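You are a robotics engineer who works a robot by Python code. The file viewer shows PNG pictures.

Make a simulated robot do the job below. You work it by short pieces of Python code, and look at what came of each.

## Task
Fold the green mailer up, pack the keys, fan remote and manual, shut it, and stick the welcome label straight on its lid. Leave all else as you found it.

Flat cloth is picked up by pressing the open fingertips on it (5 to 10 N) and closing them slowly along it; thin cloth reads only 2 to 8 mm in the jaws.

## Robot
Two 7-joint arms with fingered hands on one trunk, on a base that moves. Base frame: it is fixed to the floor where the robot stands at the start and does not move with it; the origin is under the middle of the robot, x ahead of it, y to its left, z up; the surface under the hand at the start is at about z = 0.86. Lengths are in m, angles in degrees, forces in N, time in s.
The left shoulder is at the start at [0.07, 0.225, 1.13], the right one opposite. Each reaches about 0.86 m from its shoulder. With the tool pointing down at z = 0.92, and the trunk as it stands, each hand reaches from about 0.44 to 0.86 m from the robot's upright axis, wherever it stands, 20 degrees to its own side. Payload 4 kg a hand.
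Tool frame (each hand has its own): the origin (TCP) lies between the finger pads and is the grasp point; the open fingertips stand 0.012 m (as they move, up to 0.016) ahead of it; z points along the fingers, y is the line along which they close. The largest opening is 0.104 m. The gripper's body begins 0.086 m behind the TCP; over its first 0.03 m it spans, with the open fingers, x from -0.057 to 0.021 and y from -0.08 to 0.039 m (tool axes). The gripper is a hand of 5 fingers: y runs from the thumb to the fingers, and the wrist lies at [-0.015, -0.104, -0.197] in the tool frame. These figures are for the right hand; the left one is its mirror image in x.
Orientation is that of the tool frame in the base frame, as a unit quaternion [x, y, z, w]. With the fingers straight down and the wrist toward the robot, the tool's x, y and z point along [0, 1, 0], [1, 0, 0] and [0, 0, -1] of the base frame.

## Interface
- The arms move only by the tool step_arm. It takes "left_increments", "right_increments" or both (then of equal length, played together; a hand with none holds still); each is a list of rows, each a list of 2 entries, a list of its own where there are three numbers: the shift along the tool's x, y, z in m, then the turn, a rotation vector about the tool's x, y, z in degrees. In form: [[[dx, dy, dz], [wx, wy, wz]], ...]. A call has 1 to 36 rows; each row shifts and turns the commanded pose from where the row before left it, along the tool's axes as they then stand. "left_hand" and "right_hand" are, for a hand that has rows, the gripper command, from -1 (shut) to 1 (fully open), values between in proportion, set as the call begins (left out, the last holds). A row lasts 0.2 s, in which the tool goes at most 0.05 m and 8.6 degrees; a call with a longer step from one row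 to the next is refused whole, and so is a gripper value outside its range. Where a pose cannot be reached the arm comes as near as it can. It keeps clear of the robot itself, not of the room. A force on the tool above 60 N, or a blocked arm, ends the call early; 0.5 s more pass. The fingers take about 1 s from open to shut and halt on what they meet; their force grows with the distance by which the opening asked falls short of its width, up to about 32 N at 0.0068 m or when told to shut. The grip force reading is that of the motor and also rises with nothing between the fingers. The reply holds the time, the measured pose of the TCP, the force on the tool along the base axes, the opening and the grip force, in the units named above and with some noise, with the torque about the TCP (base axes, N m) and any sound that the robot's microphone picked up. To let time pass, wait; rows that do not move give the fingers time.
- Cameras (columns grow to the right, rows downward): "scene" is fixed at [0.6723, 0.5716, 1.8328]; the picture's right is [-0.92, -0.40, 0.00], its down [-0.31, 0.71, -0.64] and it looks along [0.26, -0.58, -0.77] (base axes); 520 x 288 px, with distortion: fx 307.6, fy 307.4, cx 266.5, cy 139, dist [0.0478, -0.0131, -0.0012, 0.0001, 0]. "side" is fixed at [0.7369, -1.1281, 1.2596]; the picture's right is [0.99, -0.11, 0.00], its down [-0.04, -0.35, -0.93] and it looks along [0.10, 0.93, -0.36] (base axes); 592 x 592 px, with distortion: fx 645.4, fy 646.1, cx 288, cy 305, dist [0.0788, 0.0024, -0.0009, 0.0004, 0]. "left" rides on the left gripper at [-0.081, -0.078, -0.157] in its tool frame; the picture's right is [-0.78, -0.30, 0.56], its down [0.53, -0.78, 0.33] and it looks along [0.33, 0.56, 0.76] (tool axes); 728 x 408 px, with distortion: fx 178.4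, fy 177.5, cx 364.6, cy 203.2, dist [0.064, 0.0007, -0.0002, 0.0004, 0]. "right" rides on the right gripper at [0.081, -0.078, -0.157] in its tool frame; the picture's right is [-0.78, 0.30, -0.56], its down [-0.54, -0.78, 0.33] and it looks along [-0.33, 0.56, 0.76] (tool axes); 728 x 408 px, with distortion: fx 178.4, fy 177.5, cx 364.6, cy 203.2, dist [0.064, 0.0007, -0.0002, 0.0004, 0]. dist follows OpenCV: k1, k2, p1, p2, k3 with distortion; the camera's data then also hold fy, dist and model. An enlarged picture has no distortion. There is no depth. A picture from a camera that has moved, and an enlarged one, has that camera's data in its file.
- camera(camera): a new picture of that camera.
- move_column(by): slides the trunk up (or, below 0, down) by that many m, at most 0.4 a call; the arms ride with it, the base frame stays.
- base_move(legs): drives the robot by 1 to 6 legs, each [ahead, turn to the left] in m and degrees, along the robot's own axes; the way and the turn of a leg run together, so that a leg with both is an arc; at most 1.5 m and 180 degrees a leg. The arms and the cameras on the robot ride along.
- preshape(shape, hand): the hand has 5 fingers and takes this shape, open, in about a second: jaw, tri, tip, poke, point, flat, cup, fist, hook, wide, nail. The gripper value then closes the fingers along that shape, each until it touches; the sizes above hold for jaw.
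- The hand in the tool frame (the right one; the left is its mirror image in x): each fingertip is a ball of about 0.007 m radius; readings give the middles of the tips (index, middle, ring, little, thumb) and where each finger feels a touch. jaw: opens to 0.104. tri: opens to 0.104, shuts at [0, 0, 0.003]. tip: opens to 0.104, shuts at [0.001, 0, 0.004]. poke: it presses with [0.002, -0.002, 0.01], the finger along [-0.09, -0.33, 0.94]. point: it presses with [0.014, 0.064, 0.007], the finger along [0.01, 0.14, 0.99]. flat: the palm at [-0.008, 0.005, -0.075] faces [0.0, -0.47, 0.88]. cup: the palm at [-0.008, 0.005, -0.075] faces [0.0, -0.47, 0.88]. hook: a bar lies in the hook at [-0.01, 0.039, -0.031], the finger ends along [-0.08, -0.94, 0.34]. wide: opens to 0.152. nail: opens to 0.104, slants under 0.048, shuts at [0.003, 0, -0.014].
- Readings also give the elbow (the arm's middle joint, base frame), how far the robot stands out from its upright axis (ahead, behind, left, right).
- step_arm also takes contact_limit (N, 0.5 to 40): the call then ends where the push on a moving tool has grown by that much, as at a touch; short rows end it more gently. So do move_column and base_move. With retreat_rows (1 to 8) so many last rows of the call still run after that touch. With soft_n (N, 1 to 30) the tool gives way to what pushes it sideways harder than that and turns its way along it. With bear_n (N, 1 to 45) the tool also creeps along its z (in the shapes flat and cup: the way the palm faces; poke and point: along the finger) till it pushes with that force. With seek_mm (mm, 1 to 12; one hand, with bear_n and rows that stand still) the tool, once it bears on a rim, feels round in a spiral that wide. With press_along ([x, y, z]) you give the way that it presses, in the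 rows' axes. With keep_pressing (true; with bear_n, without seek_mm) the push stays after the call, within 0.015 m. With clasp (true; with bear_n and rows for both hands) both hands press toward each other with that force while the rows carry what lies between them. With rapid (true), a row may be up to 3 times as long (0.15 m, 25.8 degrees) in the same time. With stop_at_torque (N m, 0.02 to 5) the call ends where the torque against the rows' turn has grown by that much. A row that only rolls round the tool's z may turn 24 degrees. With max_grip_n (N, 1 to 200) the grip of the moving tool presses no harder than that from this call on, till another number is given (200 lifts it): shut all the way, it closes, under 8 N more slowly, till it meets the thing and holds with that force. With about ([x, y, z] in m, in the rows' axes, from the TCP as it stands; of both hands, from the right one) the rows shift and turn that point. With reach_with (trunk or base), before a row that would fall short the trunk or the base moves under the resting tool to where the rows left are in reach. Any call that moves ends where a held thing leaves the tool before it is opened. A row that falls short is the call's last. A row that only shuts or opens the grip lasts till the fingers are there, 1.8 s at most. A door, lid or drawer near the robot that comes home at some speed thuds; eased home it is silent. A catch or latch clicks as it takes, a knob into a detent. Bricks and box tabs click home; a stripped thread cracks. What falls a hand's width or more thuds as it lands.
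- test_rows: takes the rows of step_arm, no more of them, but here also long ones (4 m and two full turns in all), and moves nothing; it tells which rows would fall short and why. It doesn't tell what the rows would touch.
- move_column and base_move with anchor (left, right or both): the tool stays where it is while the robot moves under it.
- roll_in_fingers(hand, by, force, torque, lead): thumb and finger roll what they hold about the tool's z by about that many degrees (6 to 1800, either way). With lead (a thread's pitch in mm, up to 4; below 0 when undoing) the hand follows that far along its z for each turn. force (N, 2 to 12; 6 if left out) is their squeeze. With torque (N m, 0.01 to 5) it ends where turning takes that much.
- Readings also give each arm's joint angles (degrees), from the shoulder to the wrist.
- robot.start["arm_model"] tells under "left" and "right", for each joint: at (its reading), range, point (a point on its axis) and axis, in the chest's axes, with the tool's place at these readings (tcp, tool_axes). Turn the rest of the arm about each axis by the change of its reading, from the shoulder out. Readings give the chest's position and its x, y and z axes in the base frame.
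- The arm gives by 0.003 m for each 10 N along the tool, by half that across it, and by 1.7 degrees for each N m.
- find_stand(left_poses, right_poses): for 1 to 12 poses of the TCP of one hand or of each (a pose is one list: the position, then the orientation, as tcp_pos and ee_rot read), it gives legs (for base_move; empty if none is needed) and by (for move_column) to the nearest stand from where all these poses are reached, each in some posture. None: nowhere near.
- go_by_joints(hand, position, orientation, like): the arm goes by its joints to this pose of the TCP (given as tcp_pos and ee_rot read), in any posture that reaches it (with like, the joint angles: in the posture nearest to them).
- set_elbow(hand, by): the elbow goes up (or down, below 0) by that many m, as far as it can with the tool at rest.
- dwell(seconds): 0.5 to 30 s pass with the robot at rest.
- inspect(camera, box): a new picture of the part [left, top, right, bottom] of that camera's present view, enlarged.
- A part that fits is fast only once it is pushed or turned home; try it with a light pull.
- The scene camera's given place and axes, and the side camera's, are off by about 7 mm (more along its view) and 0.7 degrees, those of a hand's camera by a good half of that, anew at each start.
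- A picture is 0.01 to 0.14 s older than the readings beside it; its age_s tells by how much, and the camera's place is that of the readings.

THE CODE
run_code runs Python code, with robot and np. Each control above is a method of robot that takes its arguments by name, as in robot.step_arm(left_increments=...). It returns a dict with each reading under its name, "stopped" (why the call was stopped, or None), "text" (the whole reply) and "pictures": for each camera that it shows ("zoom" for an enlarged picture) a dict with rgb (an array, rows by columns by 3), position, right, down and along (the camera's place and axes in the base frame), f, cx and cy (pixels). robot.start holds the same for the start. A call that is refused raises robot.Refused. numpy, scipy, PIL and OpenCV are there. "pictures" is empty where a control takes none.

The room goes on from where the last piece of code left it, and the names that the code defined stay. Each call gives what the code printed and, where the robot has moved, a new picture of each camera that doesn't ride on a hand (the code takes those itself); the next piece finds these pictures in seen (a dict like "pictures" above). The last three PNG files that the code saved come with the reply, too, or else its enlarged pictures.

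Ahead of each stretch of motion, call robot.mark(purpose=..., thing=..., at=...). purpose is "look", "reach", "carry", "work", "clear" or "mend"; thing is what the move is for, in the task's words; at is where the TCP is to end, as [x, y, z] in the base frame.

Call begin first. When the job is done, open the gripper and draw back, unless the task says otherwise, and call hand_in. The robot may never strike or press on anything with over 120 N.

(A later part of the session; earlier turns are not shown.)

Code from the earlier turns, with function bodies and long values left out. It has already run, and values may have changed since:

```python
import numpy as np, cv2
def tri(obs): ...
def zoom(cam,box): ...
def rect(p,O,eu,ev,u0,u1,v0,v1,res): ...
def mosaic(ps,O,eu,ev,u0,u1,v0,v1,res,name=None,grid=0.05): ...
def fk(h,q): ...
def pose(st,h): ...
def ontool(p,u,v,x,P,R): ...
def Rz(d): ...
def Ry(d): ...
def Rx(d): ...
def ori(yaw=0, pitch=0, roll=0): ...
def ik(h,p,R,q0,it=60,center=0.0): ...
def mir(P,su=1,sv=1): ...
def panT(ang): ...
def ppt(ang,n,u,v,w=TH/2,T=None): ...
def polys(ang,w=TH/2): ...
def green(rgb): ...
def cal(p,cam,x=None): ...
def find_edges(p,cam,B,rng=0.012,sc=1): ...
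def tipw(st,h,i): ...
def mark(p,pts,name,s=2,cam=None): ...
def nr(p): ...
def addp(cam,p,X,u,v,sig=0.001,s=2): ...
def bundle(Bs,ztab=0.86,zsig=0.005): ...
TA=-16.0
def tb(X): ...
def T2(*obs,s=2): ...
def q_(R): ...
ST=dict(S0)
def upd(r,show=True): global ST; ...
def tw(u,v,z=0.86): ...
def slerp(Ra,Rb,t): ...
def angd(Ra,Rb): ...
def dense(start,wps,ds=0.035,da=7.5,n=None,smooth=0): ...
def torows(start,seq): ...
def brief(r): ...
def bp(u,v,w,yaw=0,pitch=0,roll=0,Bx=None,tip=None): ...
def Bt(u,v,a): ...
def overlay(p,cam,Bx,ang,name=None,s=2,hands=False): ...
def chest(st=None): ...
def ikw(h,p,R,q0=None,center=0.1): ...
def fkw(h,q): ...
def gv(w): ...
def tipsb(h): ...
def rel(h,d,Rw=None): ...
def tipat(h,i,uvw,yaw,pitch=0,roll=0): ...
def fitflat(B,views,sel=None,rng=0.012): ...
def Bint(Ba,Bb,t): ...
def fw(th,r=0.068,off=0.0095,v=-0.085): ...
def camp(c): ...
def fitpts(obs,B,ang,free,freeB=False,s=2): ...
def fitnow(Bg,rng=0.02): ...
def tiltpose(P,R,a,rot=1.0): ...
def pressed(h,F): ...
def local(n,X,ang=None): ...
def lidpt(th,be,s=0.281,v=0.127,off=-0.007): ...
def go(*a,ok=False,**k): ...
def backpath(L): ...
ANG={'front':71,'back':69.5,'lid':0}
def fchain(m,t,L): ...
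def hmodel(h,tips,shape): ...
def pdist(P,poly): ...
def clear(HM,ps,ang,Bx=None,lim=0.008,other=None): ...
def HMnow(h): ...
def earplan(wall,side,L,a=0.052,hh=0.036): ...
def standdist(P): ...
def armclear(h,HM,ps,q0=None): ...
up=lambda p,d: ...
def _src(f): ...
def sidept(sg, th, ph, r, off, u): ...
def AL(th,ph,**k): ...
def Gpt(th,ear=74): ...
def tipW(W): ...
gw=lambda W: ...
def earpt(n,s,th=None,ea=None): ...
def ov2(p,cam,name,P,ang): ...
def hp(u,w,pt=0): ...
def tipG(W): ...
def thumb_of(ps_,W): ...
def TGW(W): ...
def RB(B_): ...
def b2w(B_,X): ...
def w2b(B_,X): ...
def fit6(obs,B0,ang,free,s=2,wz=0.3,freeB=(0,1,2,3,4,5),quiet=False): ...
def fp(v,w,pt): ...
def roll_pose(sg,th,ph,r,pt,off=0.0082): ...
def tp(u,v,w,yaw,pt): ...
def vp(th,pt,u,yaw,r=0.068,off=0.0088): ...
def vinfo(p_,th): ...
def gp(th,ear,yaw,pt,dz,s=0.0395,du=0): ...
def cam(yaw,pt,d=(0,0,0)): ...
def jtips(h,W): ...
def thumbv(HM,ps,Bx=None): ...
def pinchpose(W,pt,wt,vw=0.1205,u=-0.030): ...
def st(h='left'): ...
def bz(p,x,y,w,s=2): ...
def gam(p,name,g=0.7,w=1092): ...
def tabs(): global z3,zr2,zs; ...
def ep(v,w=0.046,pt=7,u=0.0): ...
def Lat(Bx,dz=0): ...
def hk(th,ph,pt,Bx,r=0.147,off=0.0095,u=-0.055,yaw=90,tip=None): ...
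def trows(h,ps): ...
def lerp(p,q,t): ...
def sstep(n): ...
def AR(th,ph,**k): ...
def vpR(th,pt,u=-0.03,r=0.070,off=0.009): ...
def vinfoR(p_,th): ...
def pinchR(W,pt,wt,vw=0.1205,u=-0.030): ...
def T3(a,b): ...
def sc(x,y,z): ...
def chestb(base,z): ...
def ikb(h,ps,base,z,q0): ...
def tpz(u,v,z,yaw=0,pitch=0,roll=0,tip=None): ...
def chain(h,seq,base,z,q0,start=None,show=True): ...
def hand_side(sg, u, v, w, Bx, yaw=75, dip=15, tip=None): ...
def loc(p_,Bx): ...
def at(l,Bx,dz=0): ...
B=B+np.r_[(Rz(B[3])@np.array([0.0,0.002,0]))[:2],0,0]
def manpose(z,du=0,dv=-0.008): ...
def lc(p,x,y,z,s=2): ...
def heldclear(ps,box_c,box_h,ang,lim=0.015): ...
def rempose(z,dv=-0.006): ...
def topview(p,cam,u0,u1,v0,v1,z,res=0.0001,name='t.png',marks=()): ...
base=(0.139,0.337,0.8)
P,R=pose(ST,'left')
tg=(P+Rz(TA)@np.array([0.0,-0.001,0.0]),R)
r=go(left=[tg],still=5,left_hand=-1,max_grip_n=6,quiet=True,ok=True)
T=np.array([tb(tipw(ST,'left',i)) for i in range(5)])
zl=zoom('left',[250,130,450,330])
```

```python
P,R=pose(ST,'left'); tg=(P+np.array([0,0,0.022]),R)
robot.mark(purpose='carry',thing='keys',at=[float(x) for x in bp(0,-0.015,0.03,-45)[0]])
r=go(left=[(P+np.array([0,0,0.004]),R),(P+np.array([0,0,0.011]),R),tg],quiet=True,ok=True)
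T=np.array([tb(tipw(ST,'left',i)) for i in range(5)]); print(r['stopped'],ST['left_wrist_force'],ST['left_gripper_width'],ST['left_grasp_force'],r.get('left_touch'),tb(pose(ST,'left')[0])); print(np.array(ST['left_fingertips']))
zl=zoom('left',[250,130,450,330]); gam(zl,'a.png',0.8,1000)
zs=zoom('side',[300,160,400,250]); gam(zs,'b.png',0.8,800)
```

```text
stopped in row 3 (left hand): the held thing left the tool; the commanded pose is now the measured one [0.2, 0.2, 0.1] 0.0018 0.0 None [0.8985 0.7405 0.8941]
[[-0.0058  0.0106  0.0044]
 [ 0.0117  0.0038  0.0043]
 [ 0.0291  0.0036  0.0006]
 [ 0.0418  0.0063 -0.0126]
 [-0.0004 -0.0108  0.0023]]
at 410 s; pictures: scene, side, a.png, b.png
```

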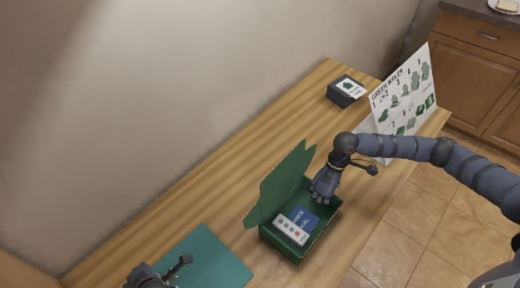

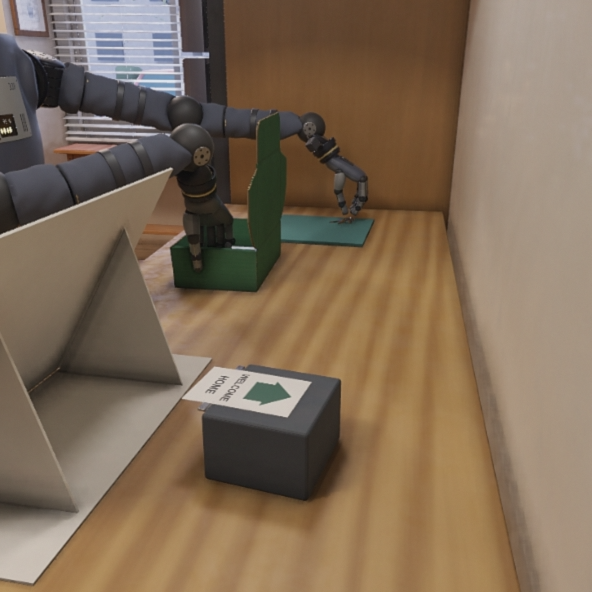

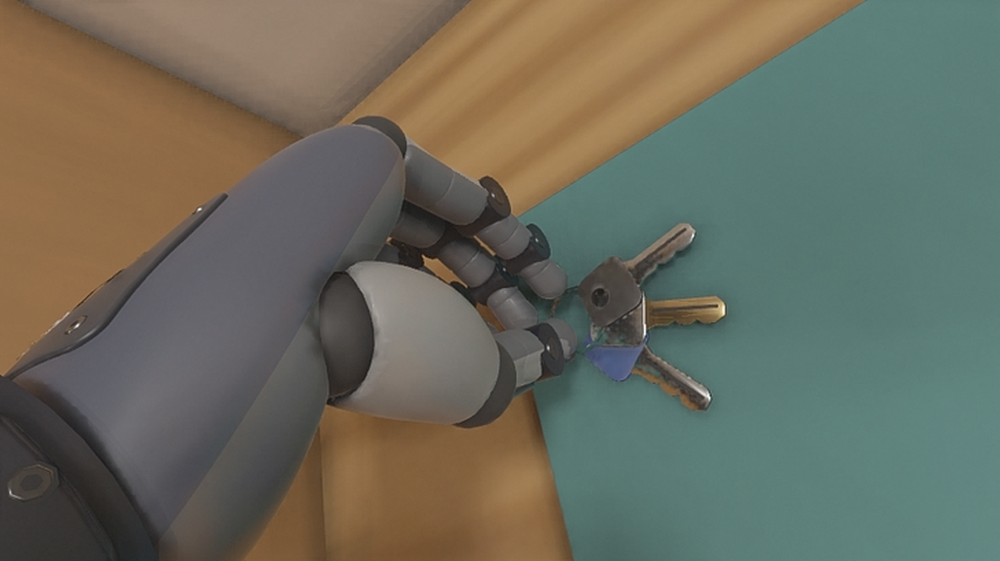

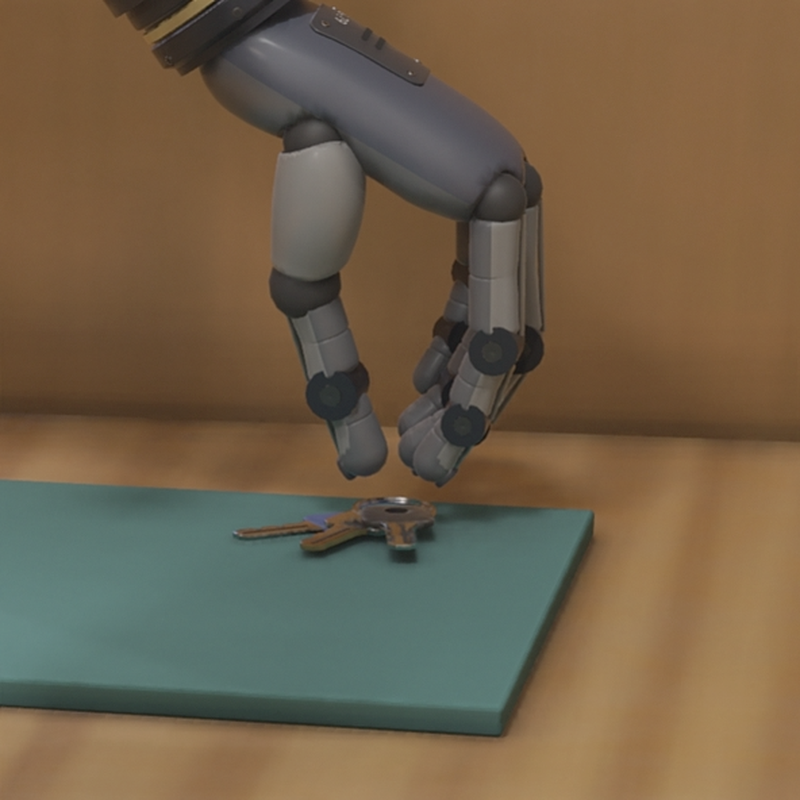

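```python
T=np.array([tb(tipw(ST,'left',i)) for i in range(5)]); print(T.round(4))
topview(zl,'left',0.84,0.95,0.68,0.80,0.875,marks=[])
topview(zl,'left',0.80,0.97,0.66,0.83,0.870,res=0.0002,name='t2.png')
for yaw in (10,15,20,25):
    ps=[tpz(0.897,0.738,0.895,yaw,tip=[0,-0.0135,0.003]),tpz(0.897,0.738,0.878,yaw,tip=[0,-0.0135,0.003]),tpz(0.885,0.776,0.878,yaw,tip=[0,-0.0135,0.003]),tpz(0.885,0.776,0.871,yaw,tip=[0,-0.0135,0.003])]
    print(yaw,trows('left',ps).split('\n')[0]); chain('left',list(zip('abcd',ps)),base,1.2,ST['left_joint angles'])
```

```text
[[0.9091 0.7348 0.8897]
 [0.9023 0.7523 0.8898]
 [0.9021 0.7696 0.8936]
 [0.9047 0.7823 0.9068]
 [0.8877 0.7401 0.8918]]
10 every row is in reach
   l a [ 74  26 -62  26  60 -49   8] err 0.0 margin 24 elbow [0.5  0.7  1.13]
   l b [ 73  25 -61  23  61 -47   6] err 0.0001 margin 21 elbow [0.5  0.69 1.12]
   l c [ 73  28 -59  22  64 -47   1] err 0.0001 margin 20 elbow [0.49 0.71 1.12]
   l d [ 72  27 -59  20  64 -46  -1] err 0.0001 margin 18 elbow [0.49 0.7  1.12]
15 every row is in reach
   l a [ 74  27 -63  28  56 -50  17] err 0.0 margin 26 elbow [0.5  0.7  1.12]
   l b [ 73  25 -63  25  57 -48  15] err 0.0001 margin 23 elbow [0.5  0.69 1.12]
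   l c [ 72  29 -61  25  59 -47  10] err 0.0001 margin 23 elbow [0.49 0.71 1.12]
   l d [ 72  28 -61  23  60 -46  10] err 0.0001 margin 21 elbow [0.49 0.71 1.12]
20 every row is in reach
   l a [ 74  26 -65  29  53 -51  25] err 0.0 margin 27 elbow [0.5  0.7  1.12]
   l b [ 73  25 -65  26  53 -49  24] err 0.0 margin 24 elbow [0.5  0.69 1.12]
   l c [ 72  29 -63  26  56 -48  19] err 0.0 margin 24 elbow [0.49 0.71 1.12]
   l d [ 72  28 -63  25  56 -47  19] err 0.0001 margin 23 elbow [0.49 0.71 1.12]
25 every row is in reach
   l a [ 74  26 -66  29  50 -53  32] err 0.0 margin 27 elbow [0.5  0.69 1.13]
   l b [ 73  24 -66  26  50 -51  31] err 0.0 margin 24 elbow [0.5  0.69 1.12]
   l c [ 73  29 -64  27  52 -50  27] err 0.0 margin 25 elbow [0.49 0.71 1.12]
   l d [ 72  28 -64  26  52 -49  27] err 0.0 margin 24 elbow [0.49 0.71 1.12]
at 410 s; pictures: scene, side, t.png, t2.png
```

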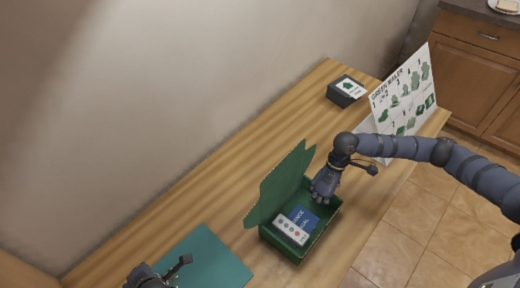

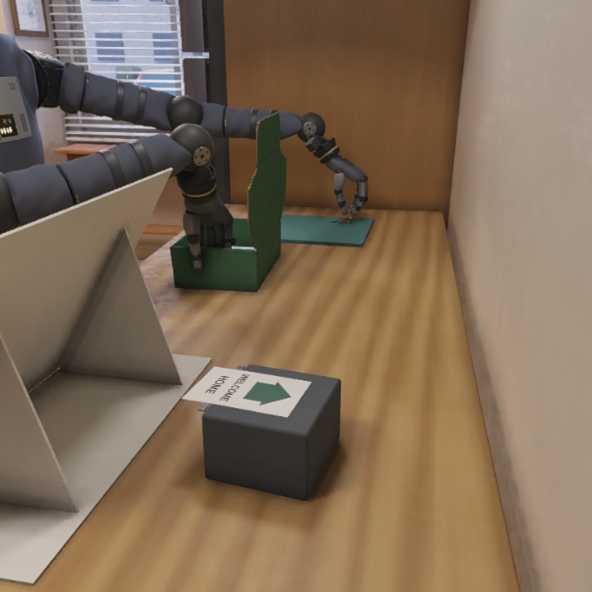

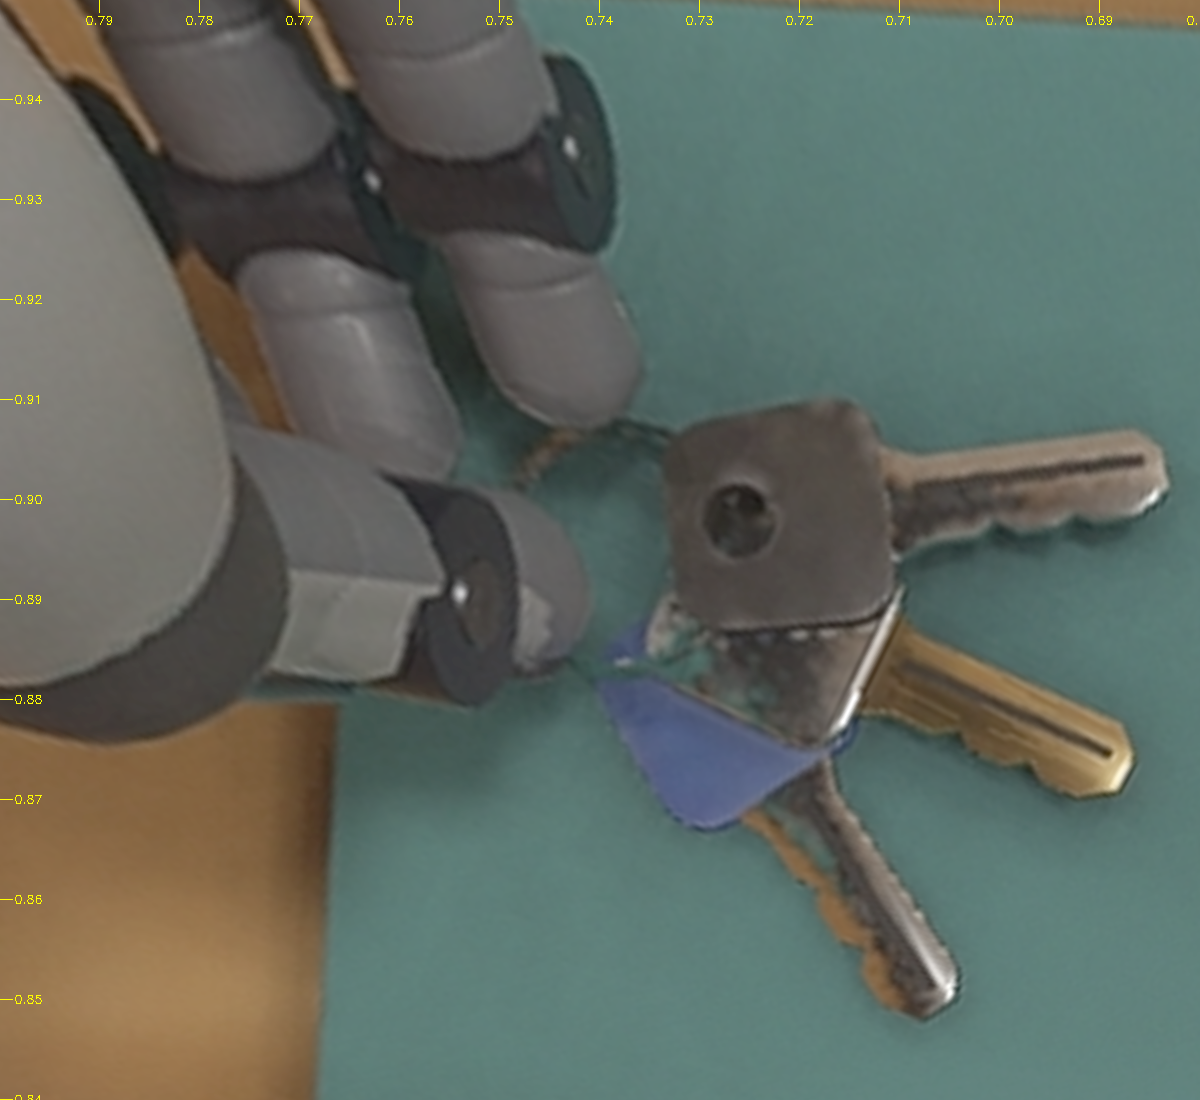

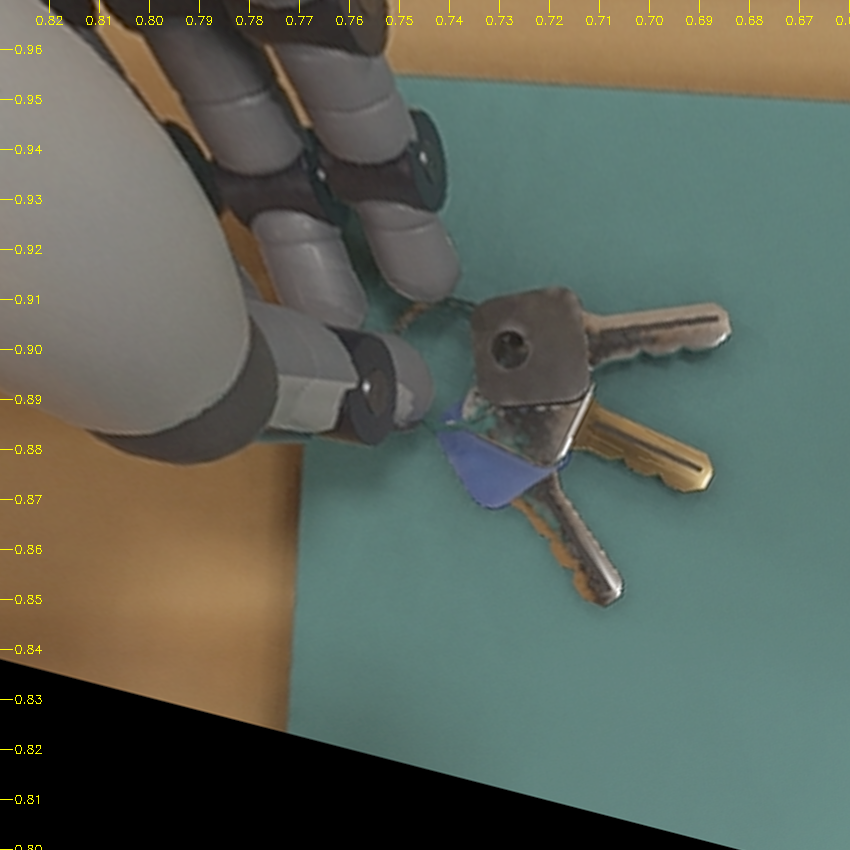

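```python
TK=[0,-0.0135,0.003]
tg=tpz(0.8965,0.7395,0.8795,15,tip=TK)
robot.mark(purpose='mend',thing='keys',at=[float(x) for x in tg[0]])
r=go(left=[tpz(0.895,0.7395,0.890,10,tip=TK),tpz(0.8965,0.7395,0.885,15,tip=TK),tg],left_hand=gv(0.012),quiet=True,ok=True)
def ks(name='t.png',z=0.875,box=(0.84,0.95,0.69,0.81)):
    global zl
    T=np.array([tb(tipw(ST,'left',i)) for i in range(5)]); print(r['stopped'],'F',ST['left_wrist_force'],'W',ST['left_gripper_width'],'g',ST['left_grasp_force'],r.get('left_touch'),tb(pose(ST,'left')[0])); print(T.round(4)); print(np.array(ST['left_fingertips'])[[0,1,4]])
    zl=zoom('left',[250,130,450,330]); topview(zl,'left',*box,z,name=name,marks=[(t[0],t[1],0.007) for t in T])
ks()
```

```text
None F [0.6, 0.1, -0.4] W 0.0111 g 0.1 None [0.9097 0.7444 0.8829]
[[0.9236 0.7417 0.8784]
 [0.9198 0.7594 0.8794]
 [0.9156 0.775  0.8827]
 [0.914  0.7899 0.8945]
 [0.8959 0.7406 0.8796]]
[[-0.0062  0.0128  0.0045]
 [ 0.0119  0.0136  0.0035]
 [-0.0001 -0.0143  0.0033]]
at 411 s; pictures: scene, side, t.png
```

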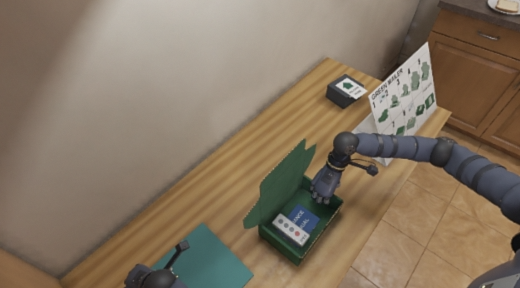

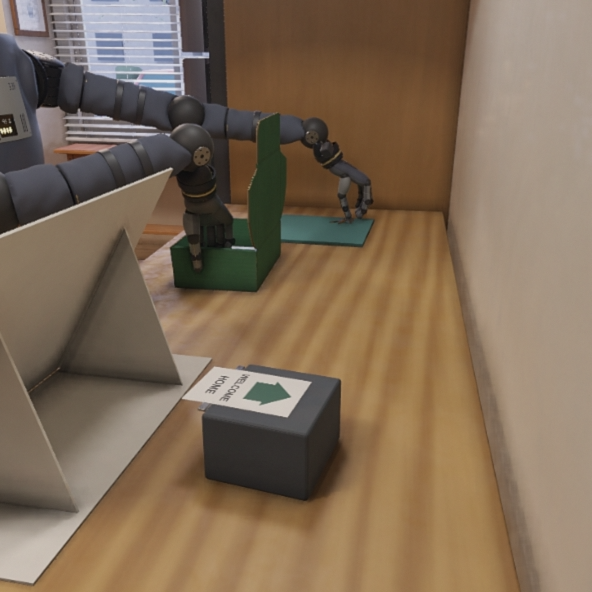

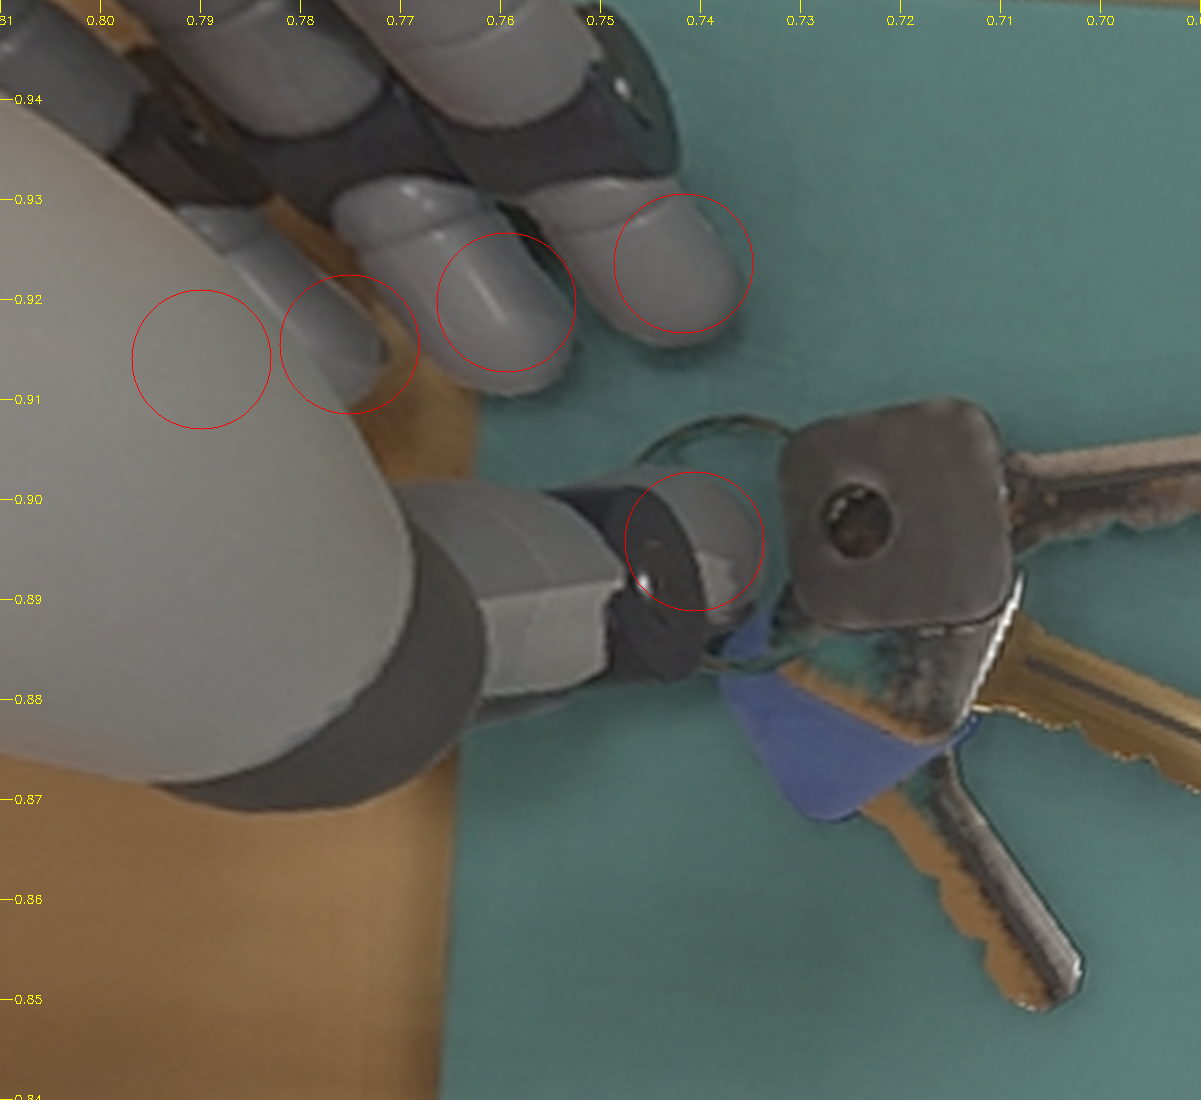

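```python
P,R=pose(ST,'left'); d=lambda a,b,c:(P+Rz(TA)@np.array([a,b,c]),R)
r=go(left=[d(0,0.003,-0.001),d(-0.002,0.011,-0.001),d(-0.005,0.022,-0.001),d(-0.007,0.031,-0.0015),d(-0.008,0.0355,-0.002)],quiet=True,ok=True)
ks(box=(0.83,0.94,0.71,0.83))
zs=zoom('side',[300,160,400,250]); gam(zs,'b.png',0.8,800)
```

```text
None F [-0.5, 0.7, -0.1] W 0.0117 g 0.1 None [0.9015 0.7779 0.8796]
[[0.9155 0.7752 0.8751]
 [0.9116 0.7929 0.8761]
 [0.9074 0.8086 0.8794]
 [0.9059 0.8234 0.8912]
 [0.8877 0.7741 0.8763]]
[[-0.0062  0.0128  0.0045]
 [ 0.0119  0.0136  0.0035]
 [-0.0001 -0.0143  0.0033]]
at 413 s; pictures: scene, side, t.png, b.png
```

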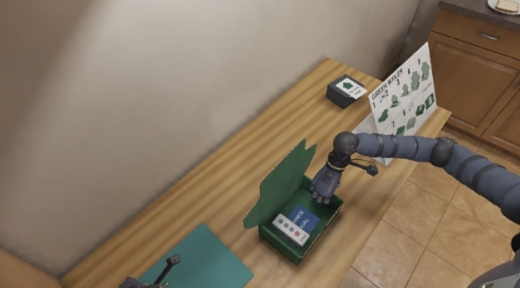

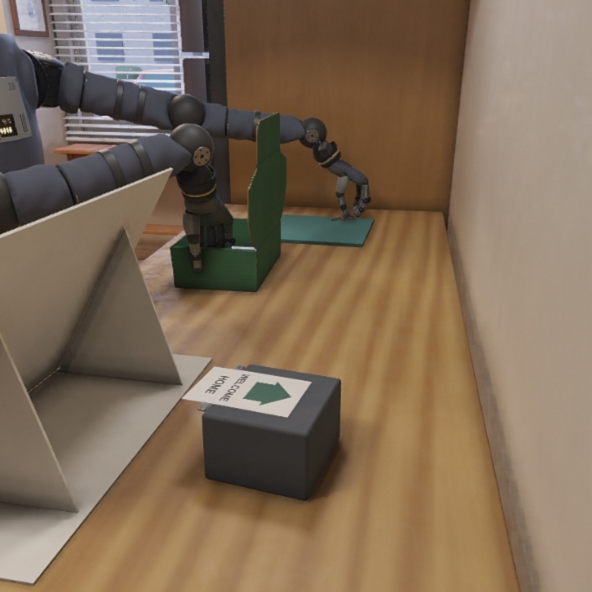

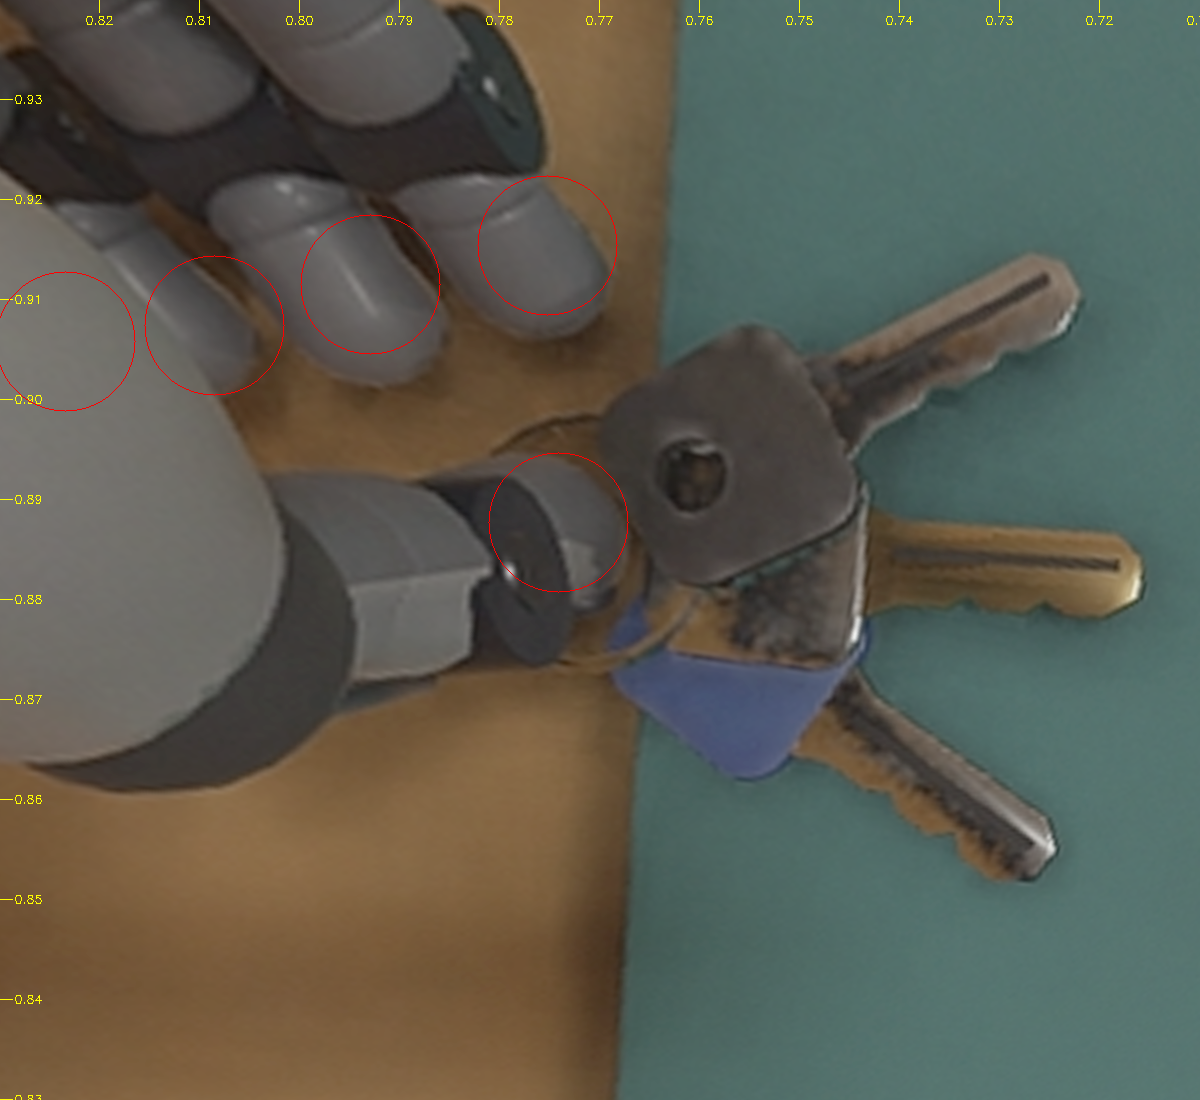

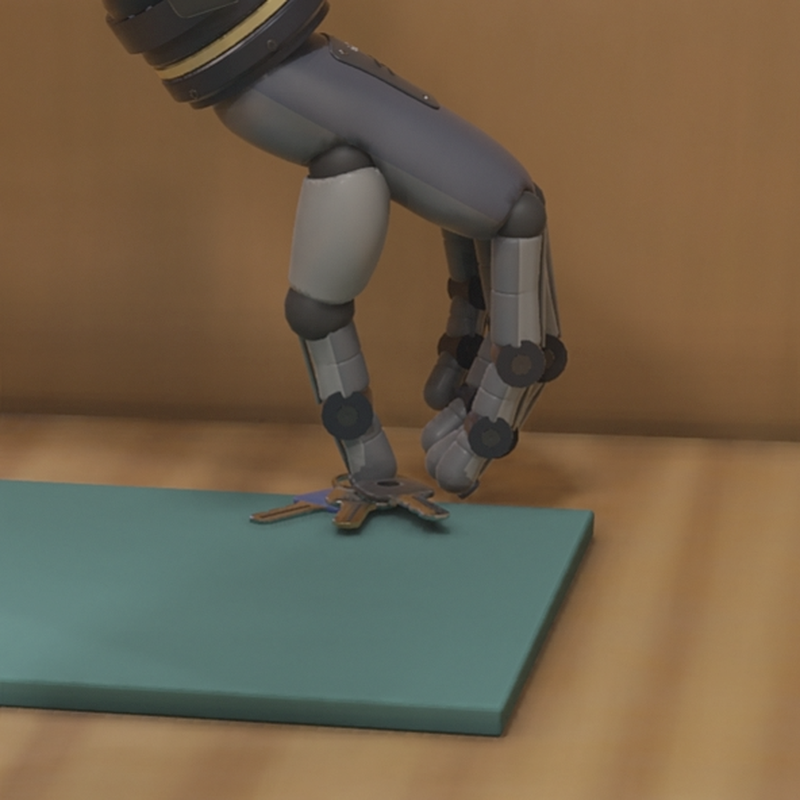

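```python
P,R=pose(ST,'left'); d=lambda a,b,c:(P+Rz(TA)@np.array([a,b,c]),R)
r=go(left=[d(0,0.003,-0.002),d(-0.001,0.0035,-0.0052)],quiet=True,ok=True)
print(r['stopped'],ST['left_wrist_force'],r.get('left_touch'),tb(pose(ST,'left')[0]))
r=go(left=[pose(ST,'left')],still=4,left_hand=-1,max_grip_n=8,quiet=True,ok=True)
ks(box=(0.83,0.94,0.71,0.83))
zs=zoom('side',[300,160,400,250]); gam(zs,'b.png',0.8,800)
```

```text
None [0.5, -0.2, 0.1] None [0.9007 0.7839 0.8741]
None F [0.1, 0.2, -0.5] W 0.0 g 7.9 [[-0.0064, 0.0012, 0.003], [0.0086, -0.0025, 0.003], None, None, [0.0005, -0.0009, 0.0015]] [0.9009 0.7837 0.8741]
[[0.908  0.7784 0.8696]
 [0.9017 0.7953 0.8706]
 [0.8944 0.8107 0.8731]
 [0.8908 0.8243 0.8857]
 [0.8951 0.782  0.8716]]
[[-0.0069  0.0055  0.0045]
 [ 0.0111  0.0037  0.0035]
 [-0.0002 -0.006   0.0025]]
at 416 s; pictures: scene, side, t.png, b.png
```

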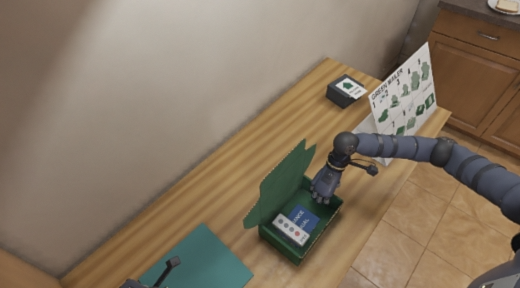

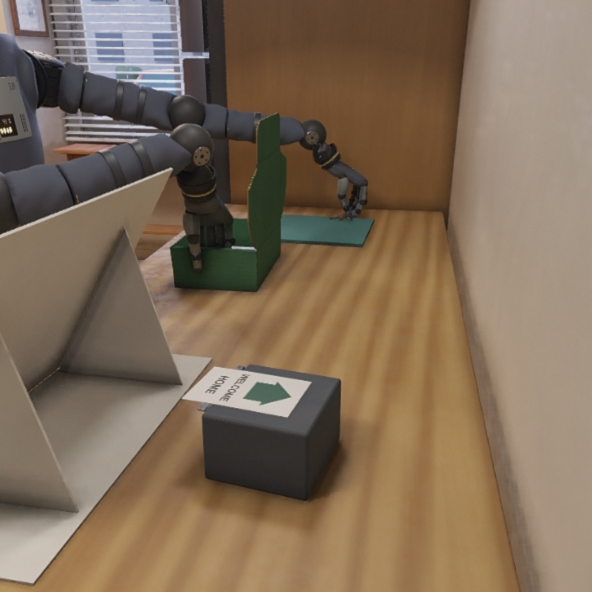

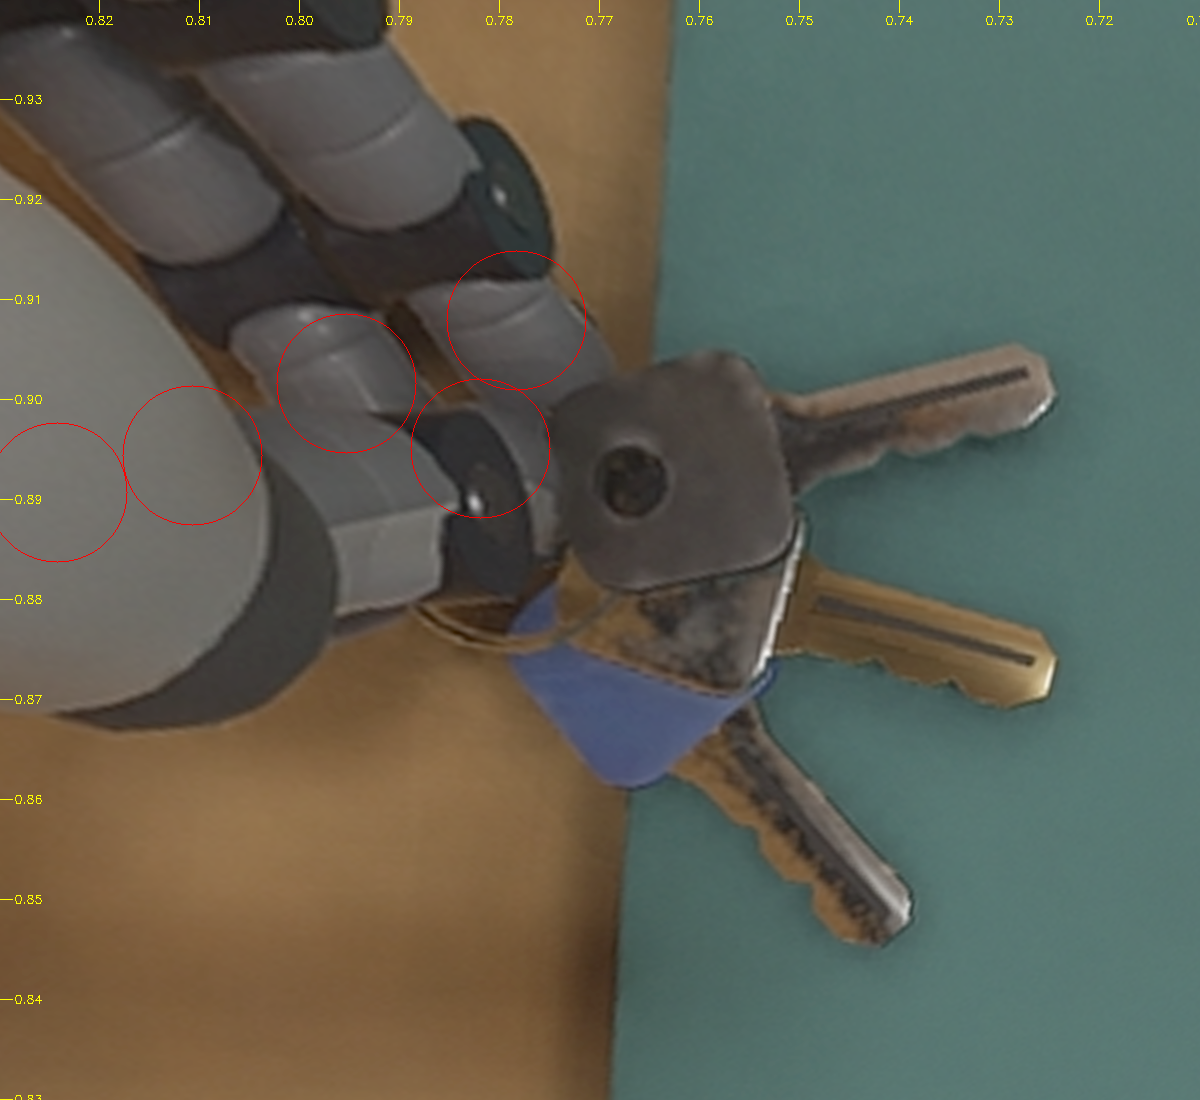

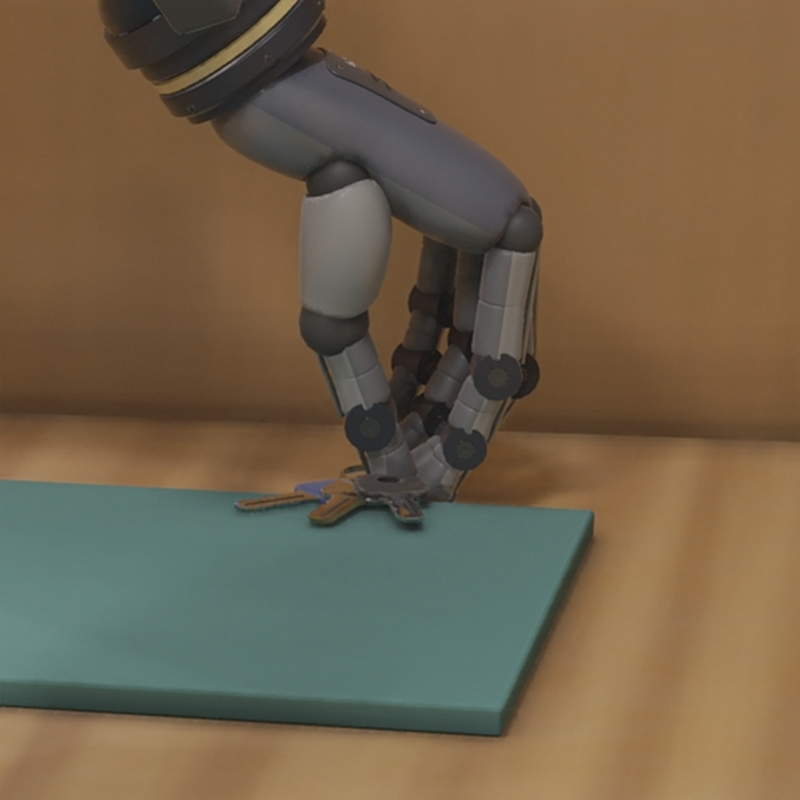

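```python
P,R=pose(ST,'left'); d=lambda a,b,c:(P+Rz(TA)@np.array([a,b,c]),R)
robot.mark(purpose='carry',thing='keys',at=[float(x) for x in bp(0,-0.015,0.03,-45)[0]])
r=go(left=[d(0,0,0.006),d(-0.003,0,0.018),d(-0.010,-0.004,0.036),d(-0.025,-0.015,0.06)],quiet=True,ok=True)
print(r['stopped'],'F',ST['left_wrist_force'],'W',ST['left_gripper_width'],'g',ST['left_grasp_force'],r.get('left_touch'),tb(pose(ST,'left')[0]))
zl=zoom('left',[250,130,450,330]); gam(zl,'a.png',0.8,1000)
zs=zoom('side',[290,140,390,250]); gam(zs,'b.png',0.8,800)
```

```text
None F [-0.2, -0.2, 0.3] W 0.0 g 8.2 [[-0.0057, 0.0013, 0.0025], [0.008, -0.0022, 0.0044], None, None, [0.0001, -0.0015, 0.0024]] [0.8749 0.7685 0.9333]
at 417 s; pictures: scene, side, a.png, b.png
```

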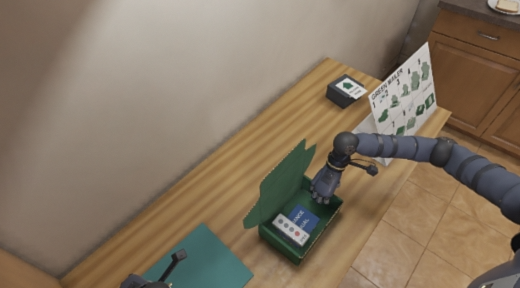

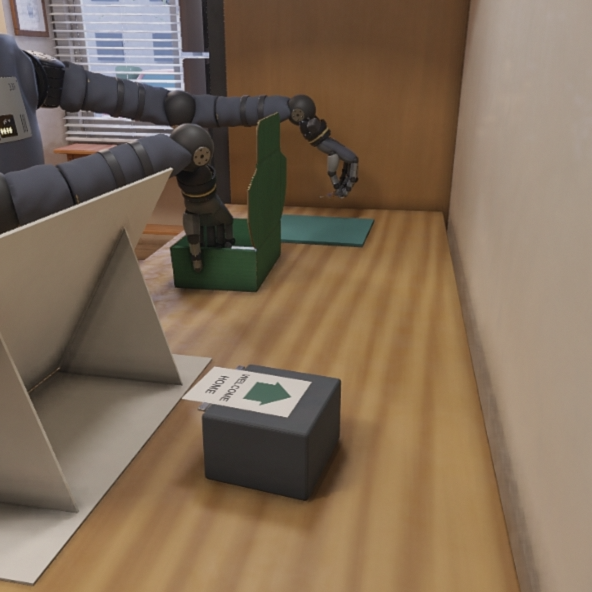

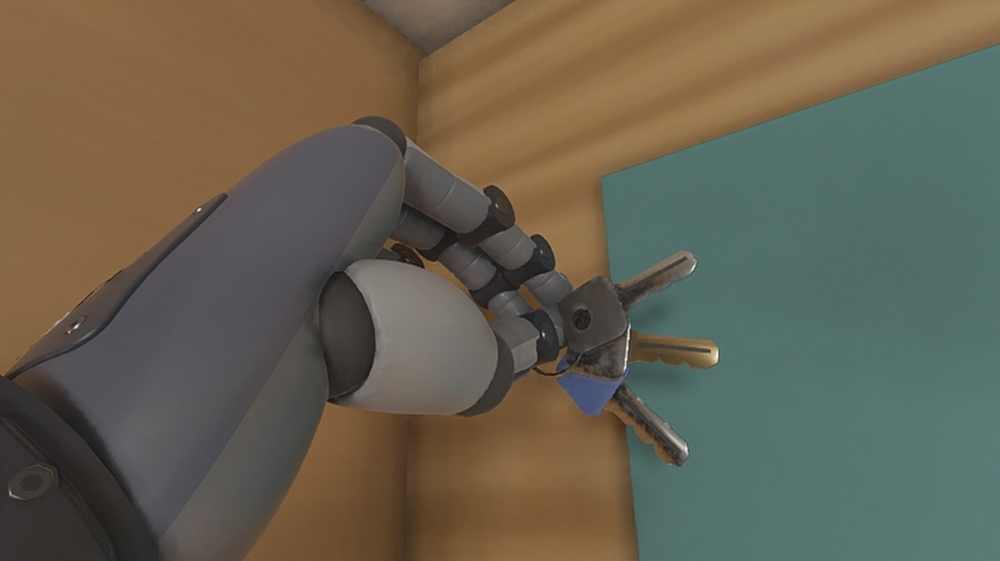

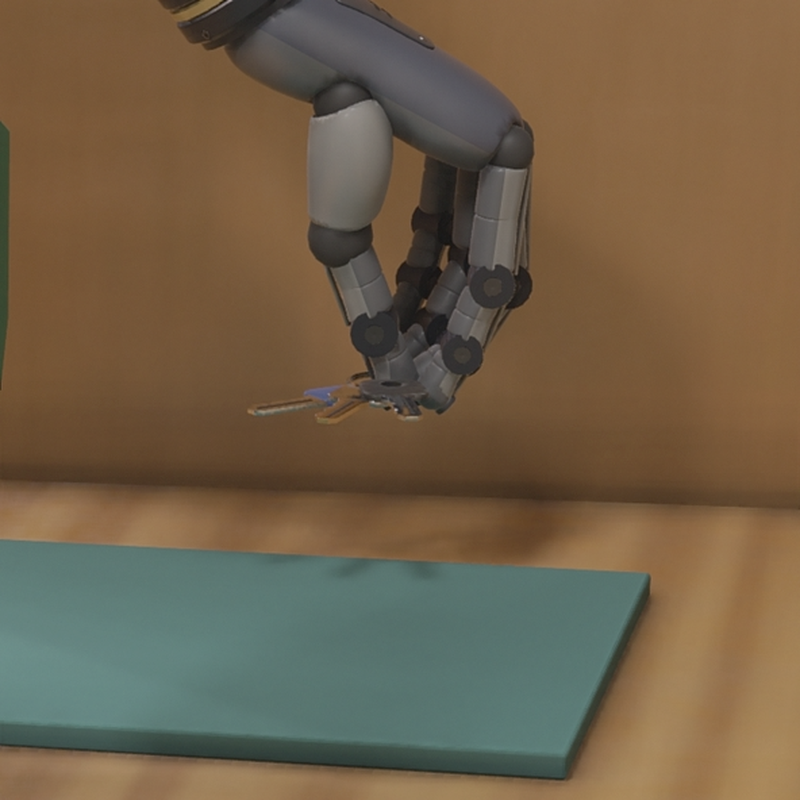

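```python
ANG['front']=86
HL=HMnow('left'); HR=HMnow('right'); PR=pose(ST,'right')
def withkeys(HM):
    N,C,r=HM; K=np.array([[-0.060,0.008,0.003],[-0.062,-0.016,0.003],[-0.052,-0.042,0.003],[-0.03,0.008,0.002],[-0.025,-0.028,0.002]])
    return np.r_[N,['key']*5],np.r_[C,K],np.r_[r,[0.006]*5]
HK=withkeys(HL)
for yaw,u,v in ((-45,0.005,-0.003),(-35,0.005,-0.003),(-25,0.005,-0.003),(-35,0.0,-0.008)):
    for w in (0.10,0.07,0.05,0.026):
        print(yaw,u,v,w,clear(HK,bp(u,v,w,yaw),ANG,lim=0.02,other=(HR,PR)))
    T=jtips('left',0.0); p=bp(u,v,0.026,yaw); print(w2b(B,p[0]+np.array(T)@p[1].T).round(3).tolist())
```

```text
-45 0.005 -0.003 0.1 key-hand:-3 little1-lid:18 palm-lid:19
-45 0.005 -0.003 0.07 key-hand:2 key-front:12 little1-lid:17 palm-lid:19
-45 0.005 -0.003 0.05 key-hand:9 key-front:11 little1-lid:17 index1-hand:18 palm-hand:18 palm-lid:19 little2-lid:20
-45 0.005 -0.003 0.026 key-front:9 index3-floor:12 middle3-floor:13 thumb3-floor:13 key-floor:14 index3-table:15 ring3-floor:15 middle3-table:16 thumb3-table:16 little1-lid:17 key-table:17 palm-hand:17 ring3-table:18 index1-hand:18 palm-lid:19 little1-back:19 little2-back:20
[[0.006, -0.012, 0.022], [0.018, -0.0, 0.022], [0.03, 0.01, 0.026], [0.042, 0.02, 0.038], [-0.001, 0.003, 0.023]]
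-35 0.005 -0.003 0.1 key-hand:-12
-35 0.005 -0.003 0.07 key-hand:-7 key-front:15
-35 0.005 -0.003 0.05 key-hand:3 key-front:13
-35 0.005 -0.003 0.026 index3-floor:12 key-front:12 middle3-floor:13 thumb3-floor:13 key-floor:14 index3-table:15 ring3-floor:15 middle3-table:16 thumb3-table:16 key-table:17 key-hand:18 ring3-table:18 palm-hand:20
[[0.007, -0.012, 0.022], [0.017, 0.002, 0.022], [0.027, 0.015, 0.026], [0.037, 0.026, 0.038], [-0.002, 0.002, 0.023]]
-25 0.005 -0.003 0.1 key-hand:-14
-25 0.005 -0.003 0.07 key-hand:-10 key-front:19
-25 0.005 -0.003 0.05 key-hand:-0 key-front:17
-25 0.005 -0.003 0.026 index3-floor:12 middle3-floor:13 thumb3-floor:13 key-floor:14 index3-table:15 key-hand:15 ring3-floor:15 middle3-table:16 thumb3-table:16 key-front:16 key-table:17 ring3-table:18
[[0.009, -0.011, 0.022], [0.016, 0.004, 0.022], [0.024, 0.018, 0.026], [0.032, 0.031, 0.038], [-0.002, 0.0, 0.023]]
-35 0.0 -0.008 0.1 key-hand:-13
-35 0.0 -0.008 0.07 key-hand:-9 key-front:10 index1-hand:17
-35 0.0 -0.008 0.05 key-hand:0 key-front:8 palm-hand:15 index1-hand:15
-35 0.0 -0.008 0.026 key-front:7 index3-floor:12 middle3-floor:13 thumb3-floor:13 palm-hand:14 key-floor:14 index3-table:15 key-hand:15 ring3-floor:15 middle3-table:16 thumb3-table:16 index1-hand:16 key-table:17 ring3-table:18
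[[0.002, -0.017, 0.022], [0.012, -0.003, 0.022], [0.022, 0.01, 0.026], [0.032, 0.021, 0.038], [-0.007, -0.003, 0.023]]
at 417 s; pictures: none, as the robot has not moved
```

```python
path=[tpz(0.80,0.68,0.965,0),tpz(0.715,0.58,0.985,-18),tpz(0.695,0.46,0.985,-36),bp(0.002,0.05,0.112,-45),bp(0.004,0.02,0.08,-45),bp(0.005,0.002,0.052,-45),bp(0.005,-0.006,0.034,-45)]
seq=dense(pose(ST,'left'),path,0.04,7.5,smooth=2)
for s in seq: 
    c=clear(HK,s,ANG,lim=0.012,other=(HR,PR)); print(w2b(B,s[0]).round(3),c)
print(trows('left',seq).split('\n')[0])
```

```text
[0.151 0.422 0.083] 
[0.128 0.394 0.093] 
[0.104 0.367 0.102] 
[0.08  0.338 0.109] 
[0.057 0.31  0.115] 
[0.034 0.281 0.12 ] 
[0.017 0.249 0.124] 
[0.007 0.214 0.125] 
[0.001 0.177 0.125] 
[-0.002  0.14   0.124] 
[-0.002  0.103  0.12 ] 
[0.001 0.067 0.111] 
[0.003 0.037 0.093] 
[0.004 0.013 0.066] key-front:11
[ 0.005 -0.006  0.034] key-front:10
every row is in reach
at 417 s; pictures: scene, side
```

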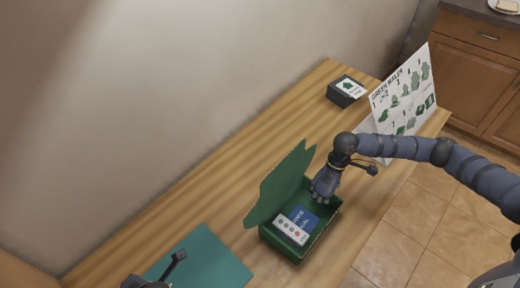

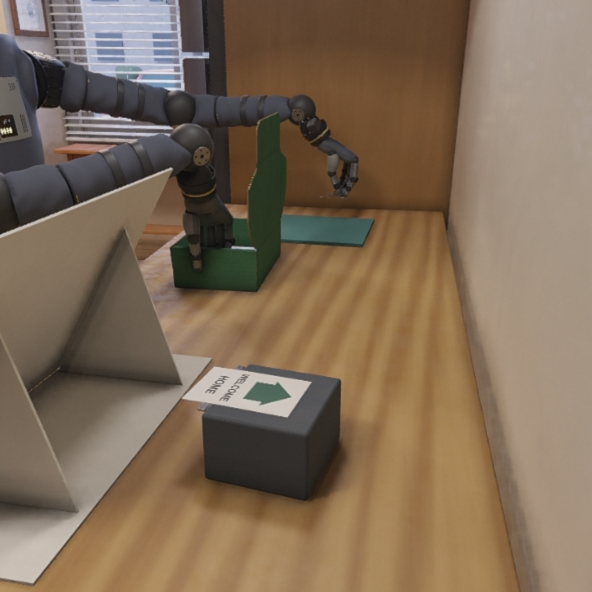

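```python
seq2=seq[:-2]+[bp(0.004,0.017,0.072,-45),bp(0.005,0.003,0.052,-45),bp(0.005,-0.005,0.040,-45),bp(0.005,-0.007,0.034,-45)]
r=go(left=seq2,ds=0.05,da=8.5,quiet=True,ok=True)
print(r['stopped'],'F',ST['left_wrist_force'],'W',ST['left_gripper_width'],'g',ST['left_grasp_force'],r.get('left_touch'),w2b(B,pose(ST,'left')[0]),tb(np.array(ST['left_elbow'])))
zl=zoom('left',[250,130,450,330]); gam(zl,'a.png',0.6,1000)
zr=zoom('right',[280,120,500,320]); gam(zr,'b.png',0.6,1000)
```

```text
None F [-0.5, 0.1, -0.8] W 0.0 g 8.4 [[-0.0048, 0.0016, 0.0036], [0.0081, -0.0019, 0.0045], None, None, [-0.0005, -0.0007, 0.0032]] [ 0.0059 -0.0087  0.0353] [0.4912 0.6693 1.07  ]
at 421 s; pictures: scene, side, a.png, b.png
```

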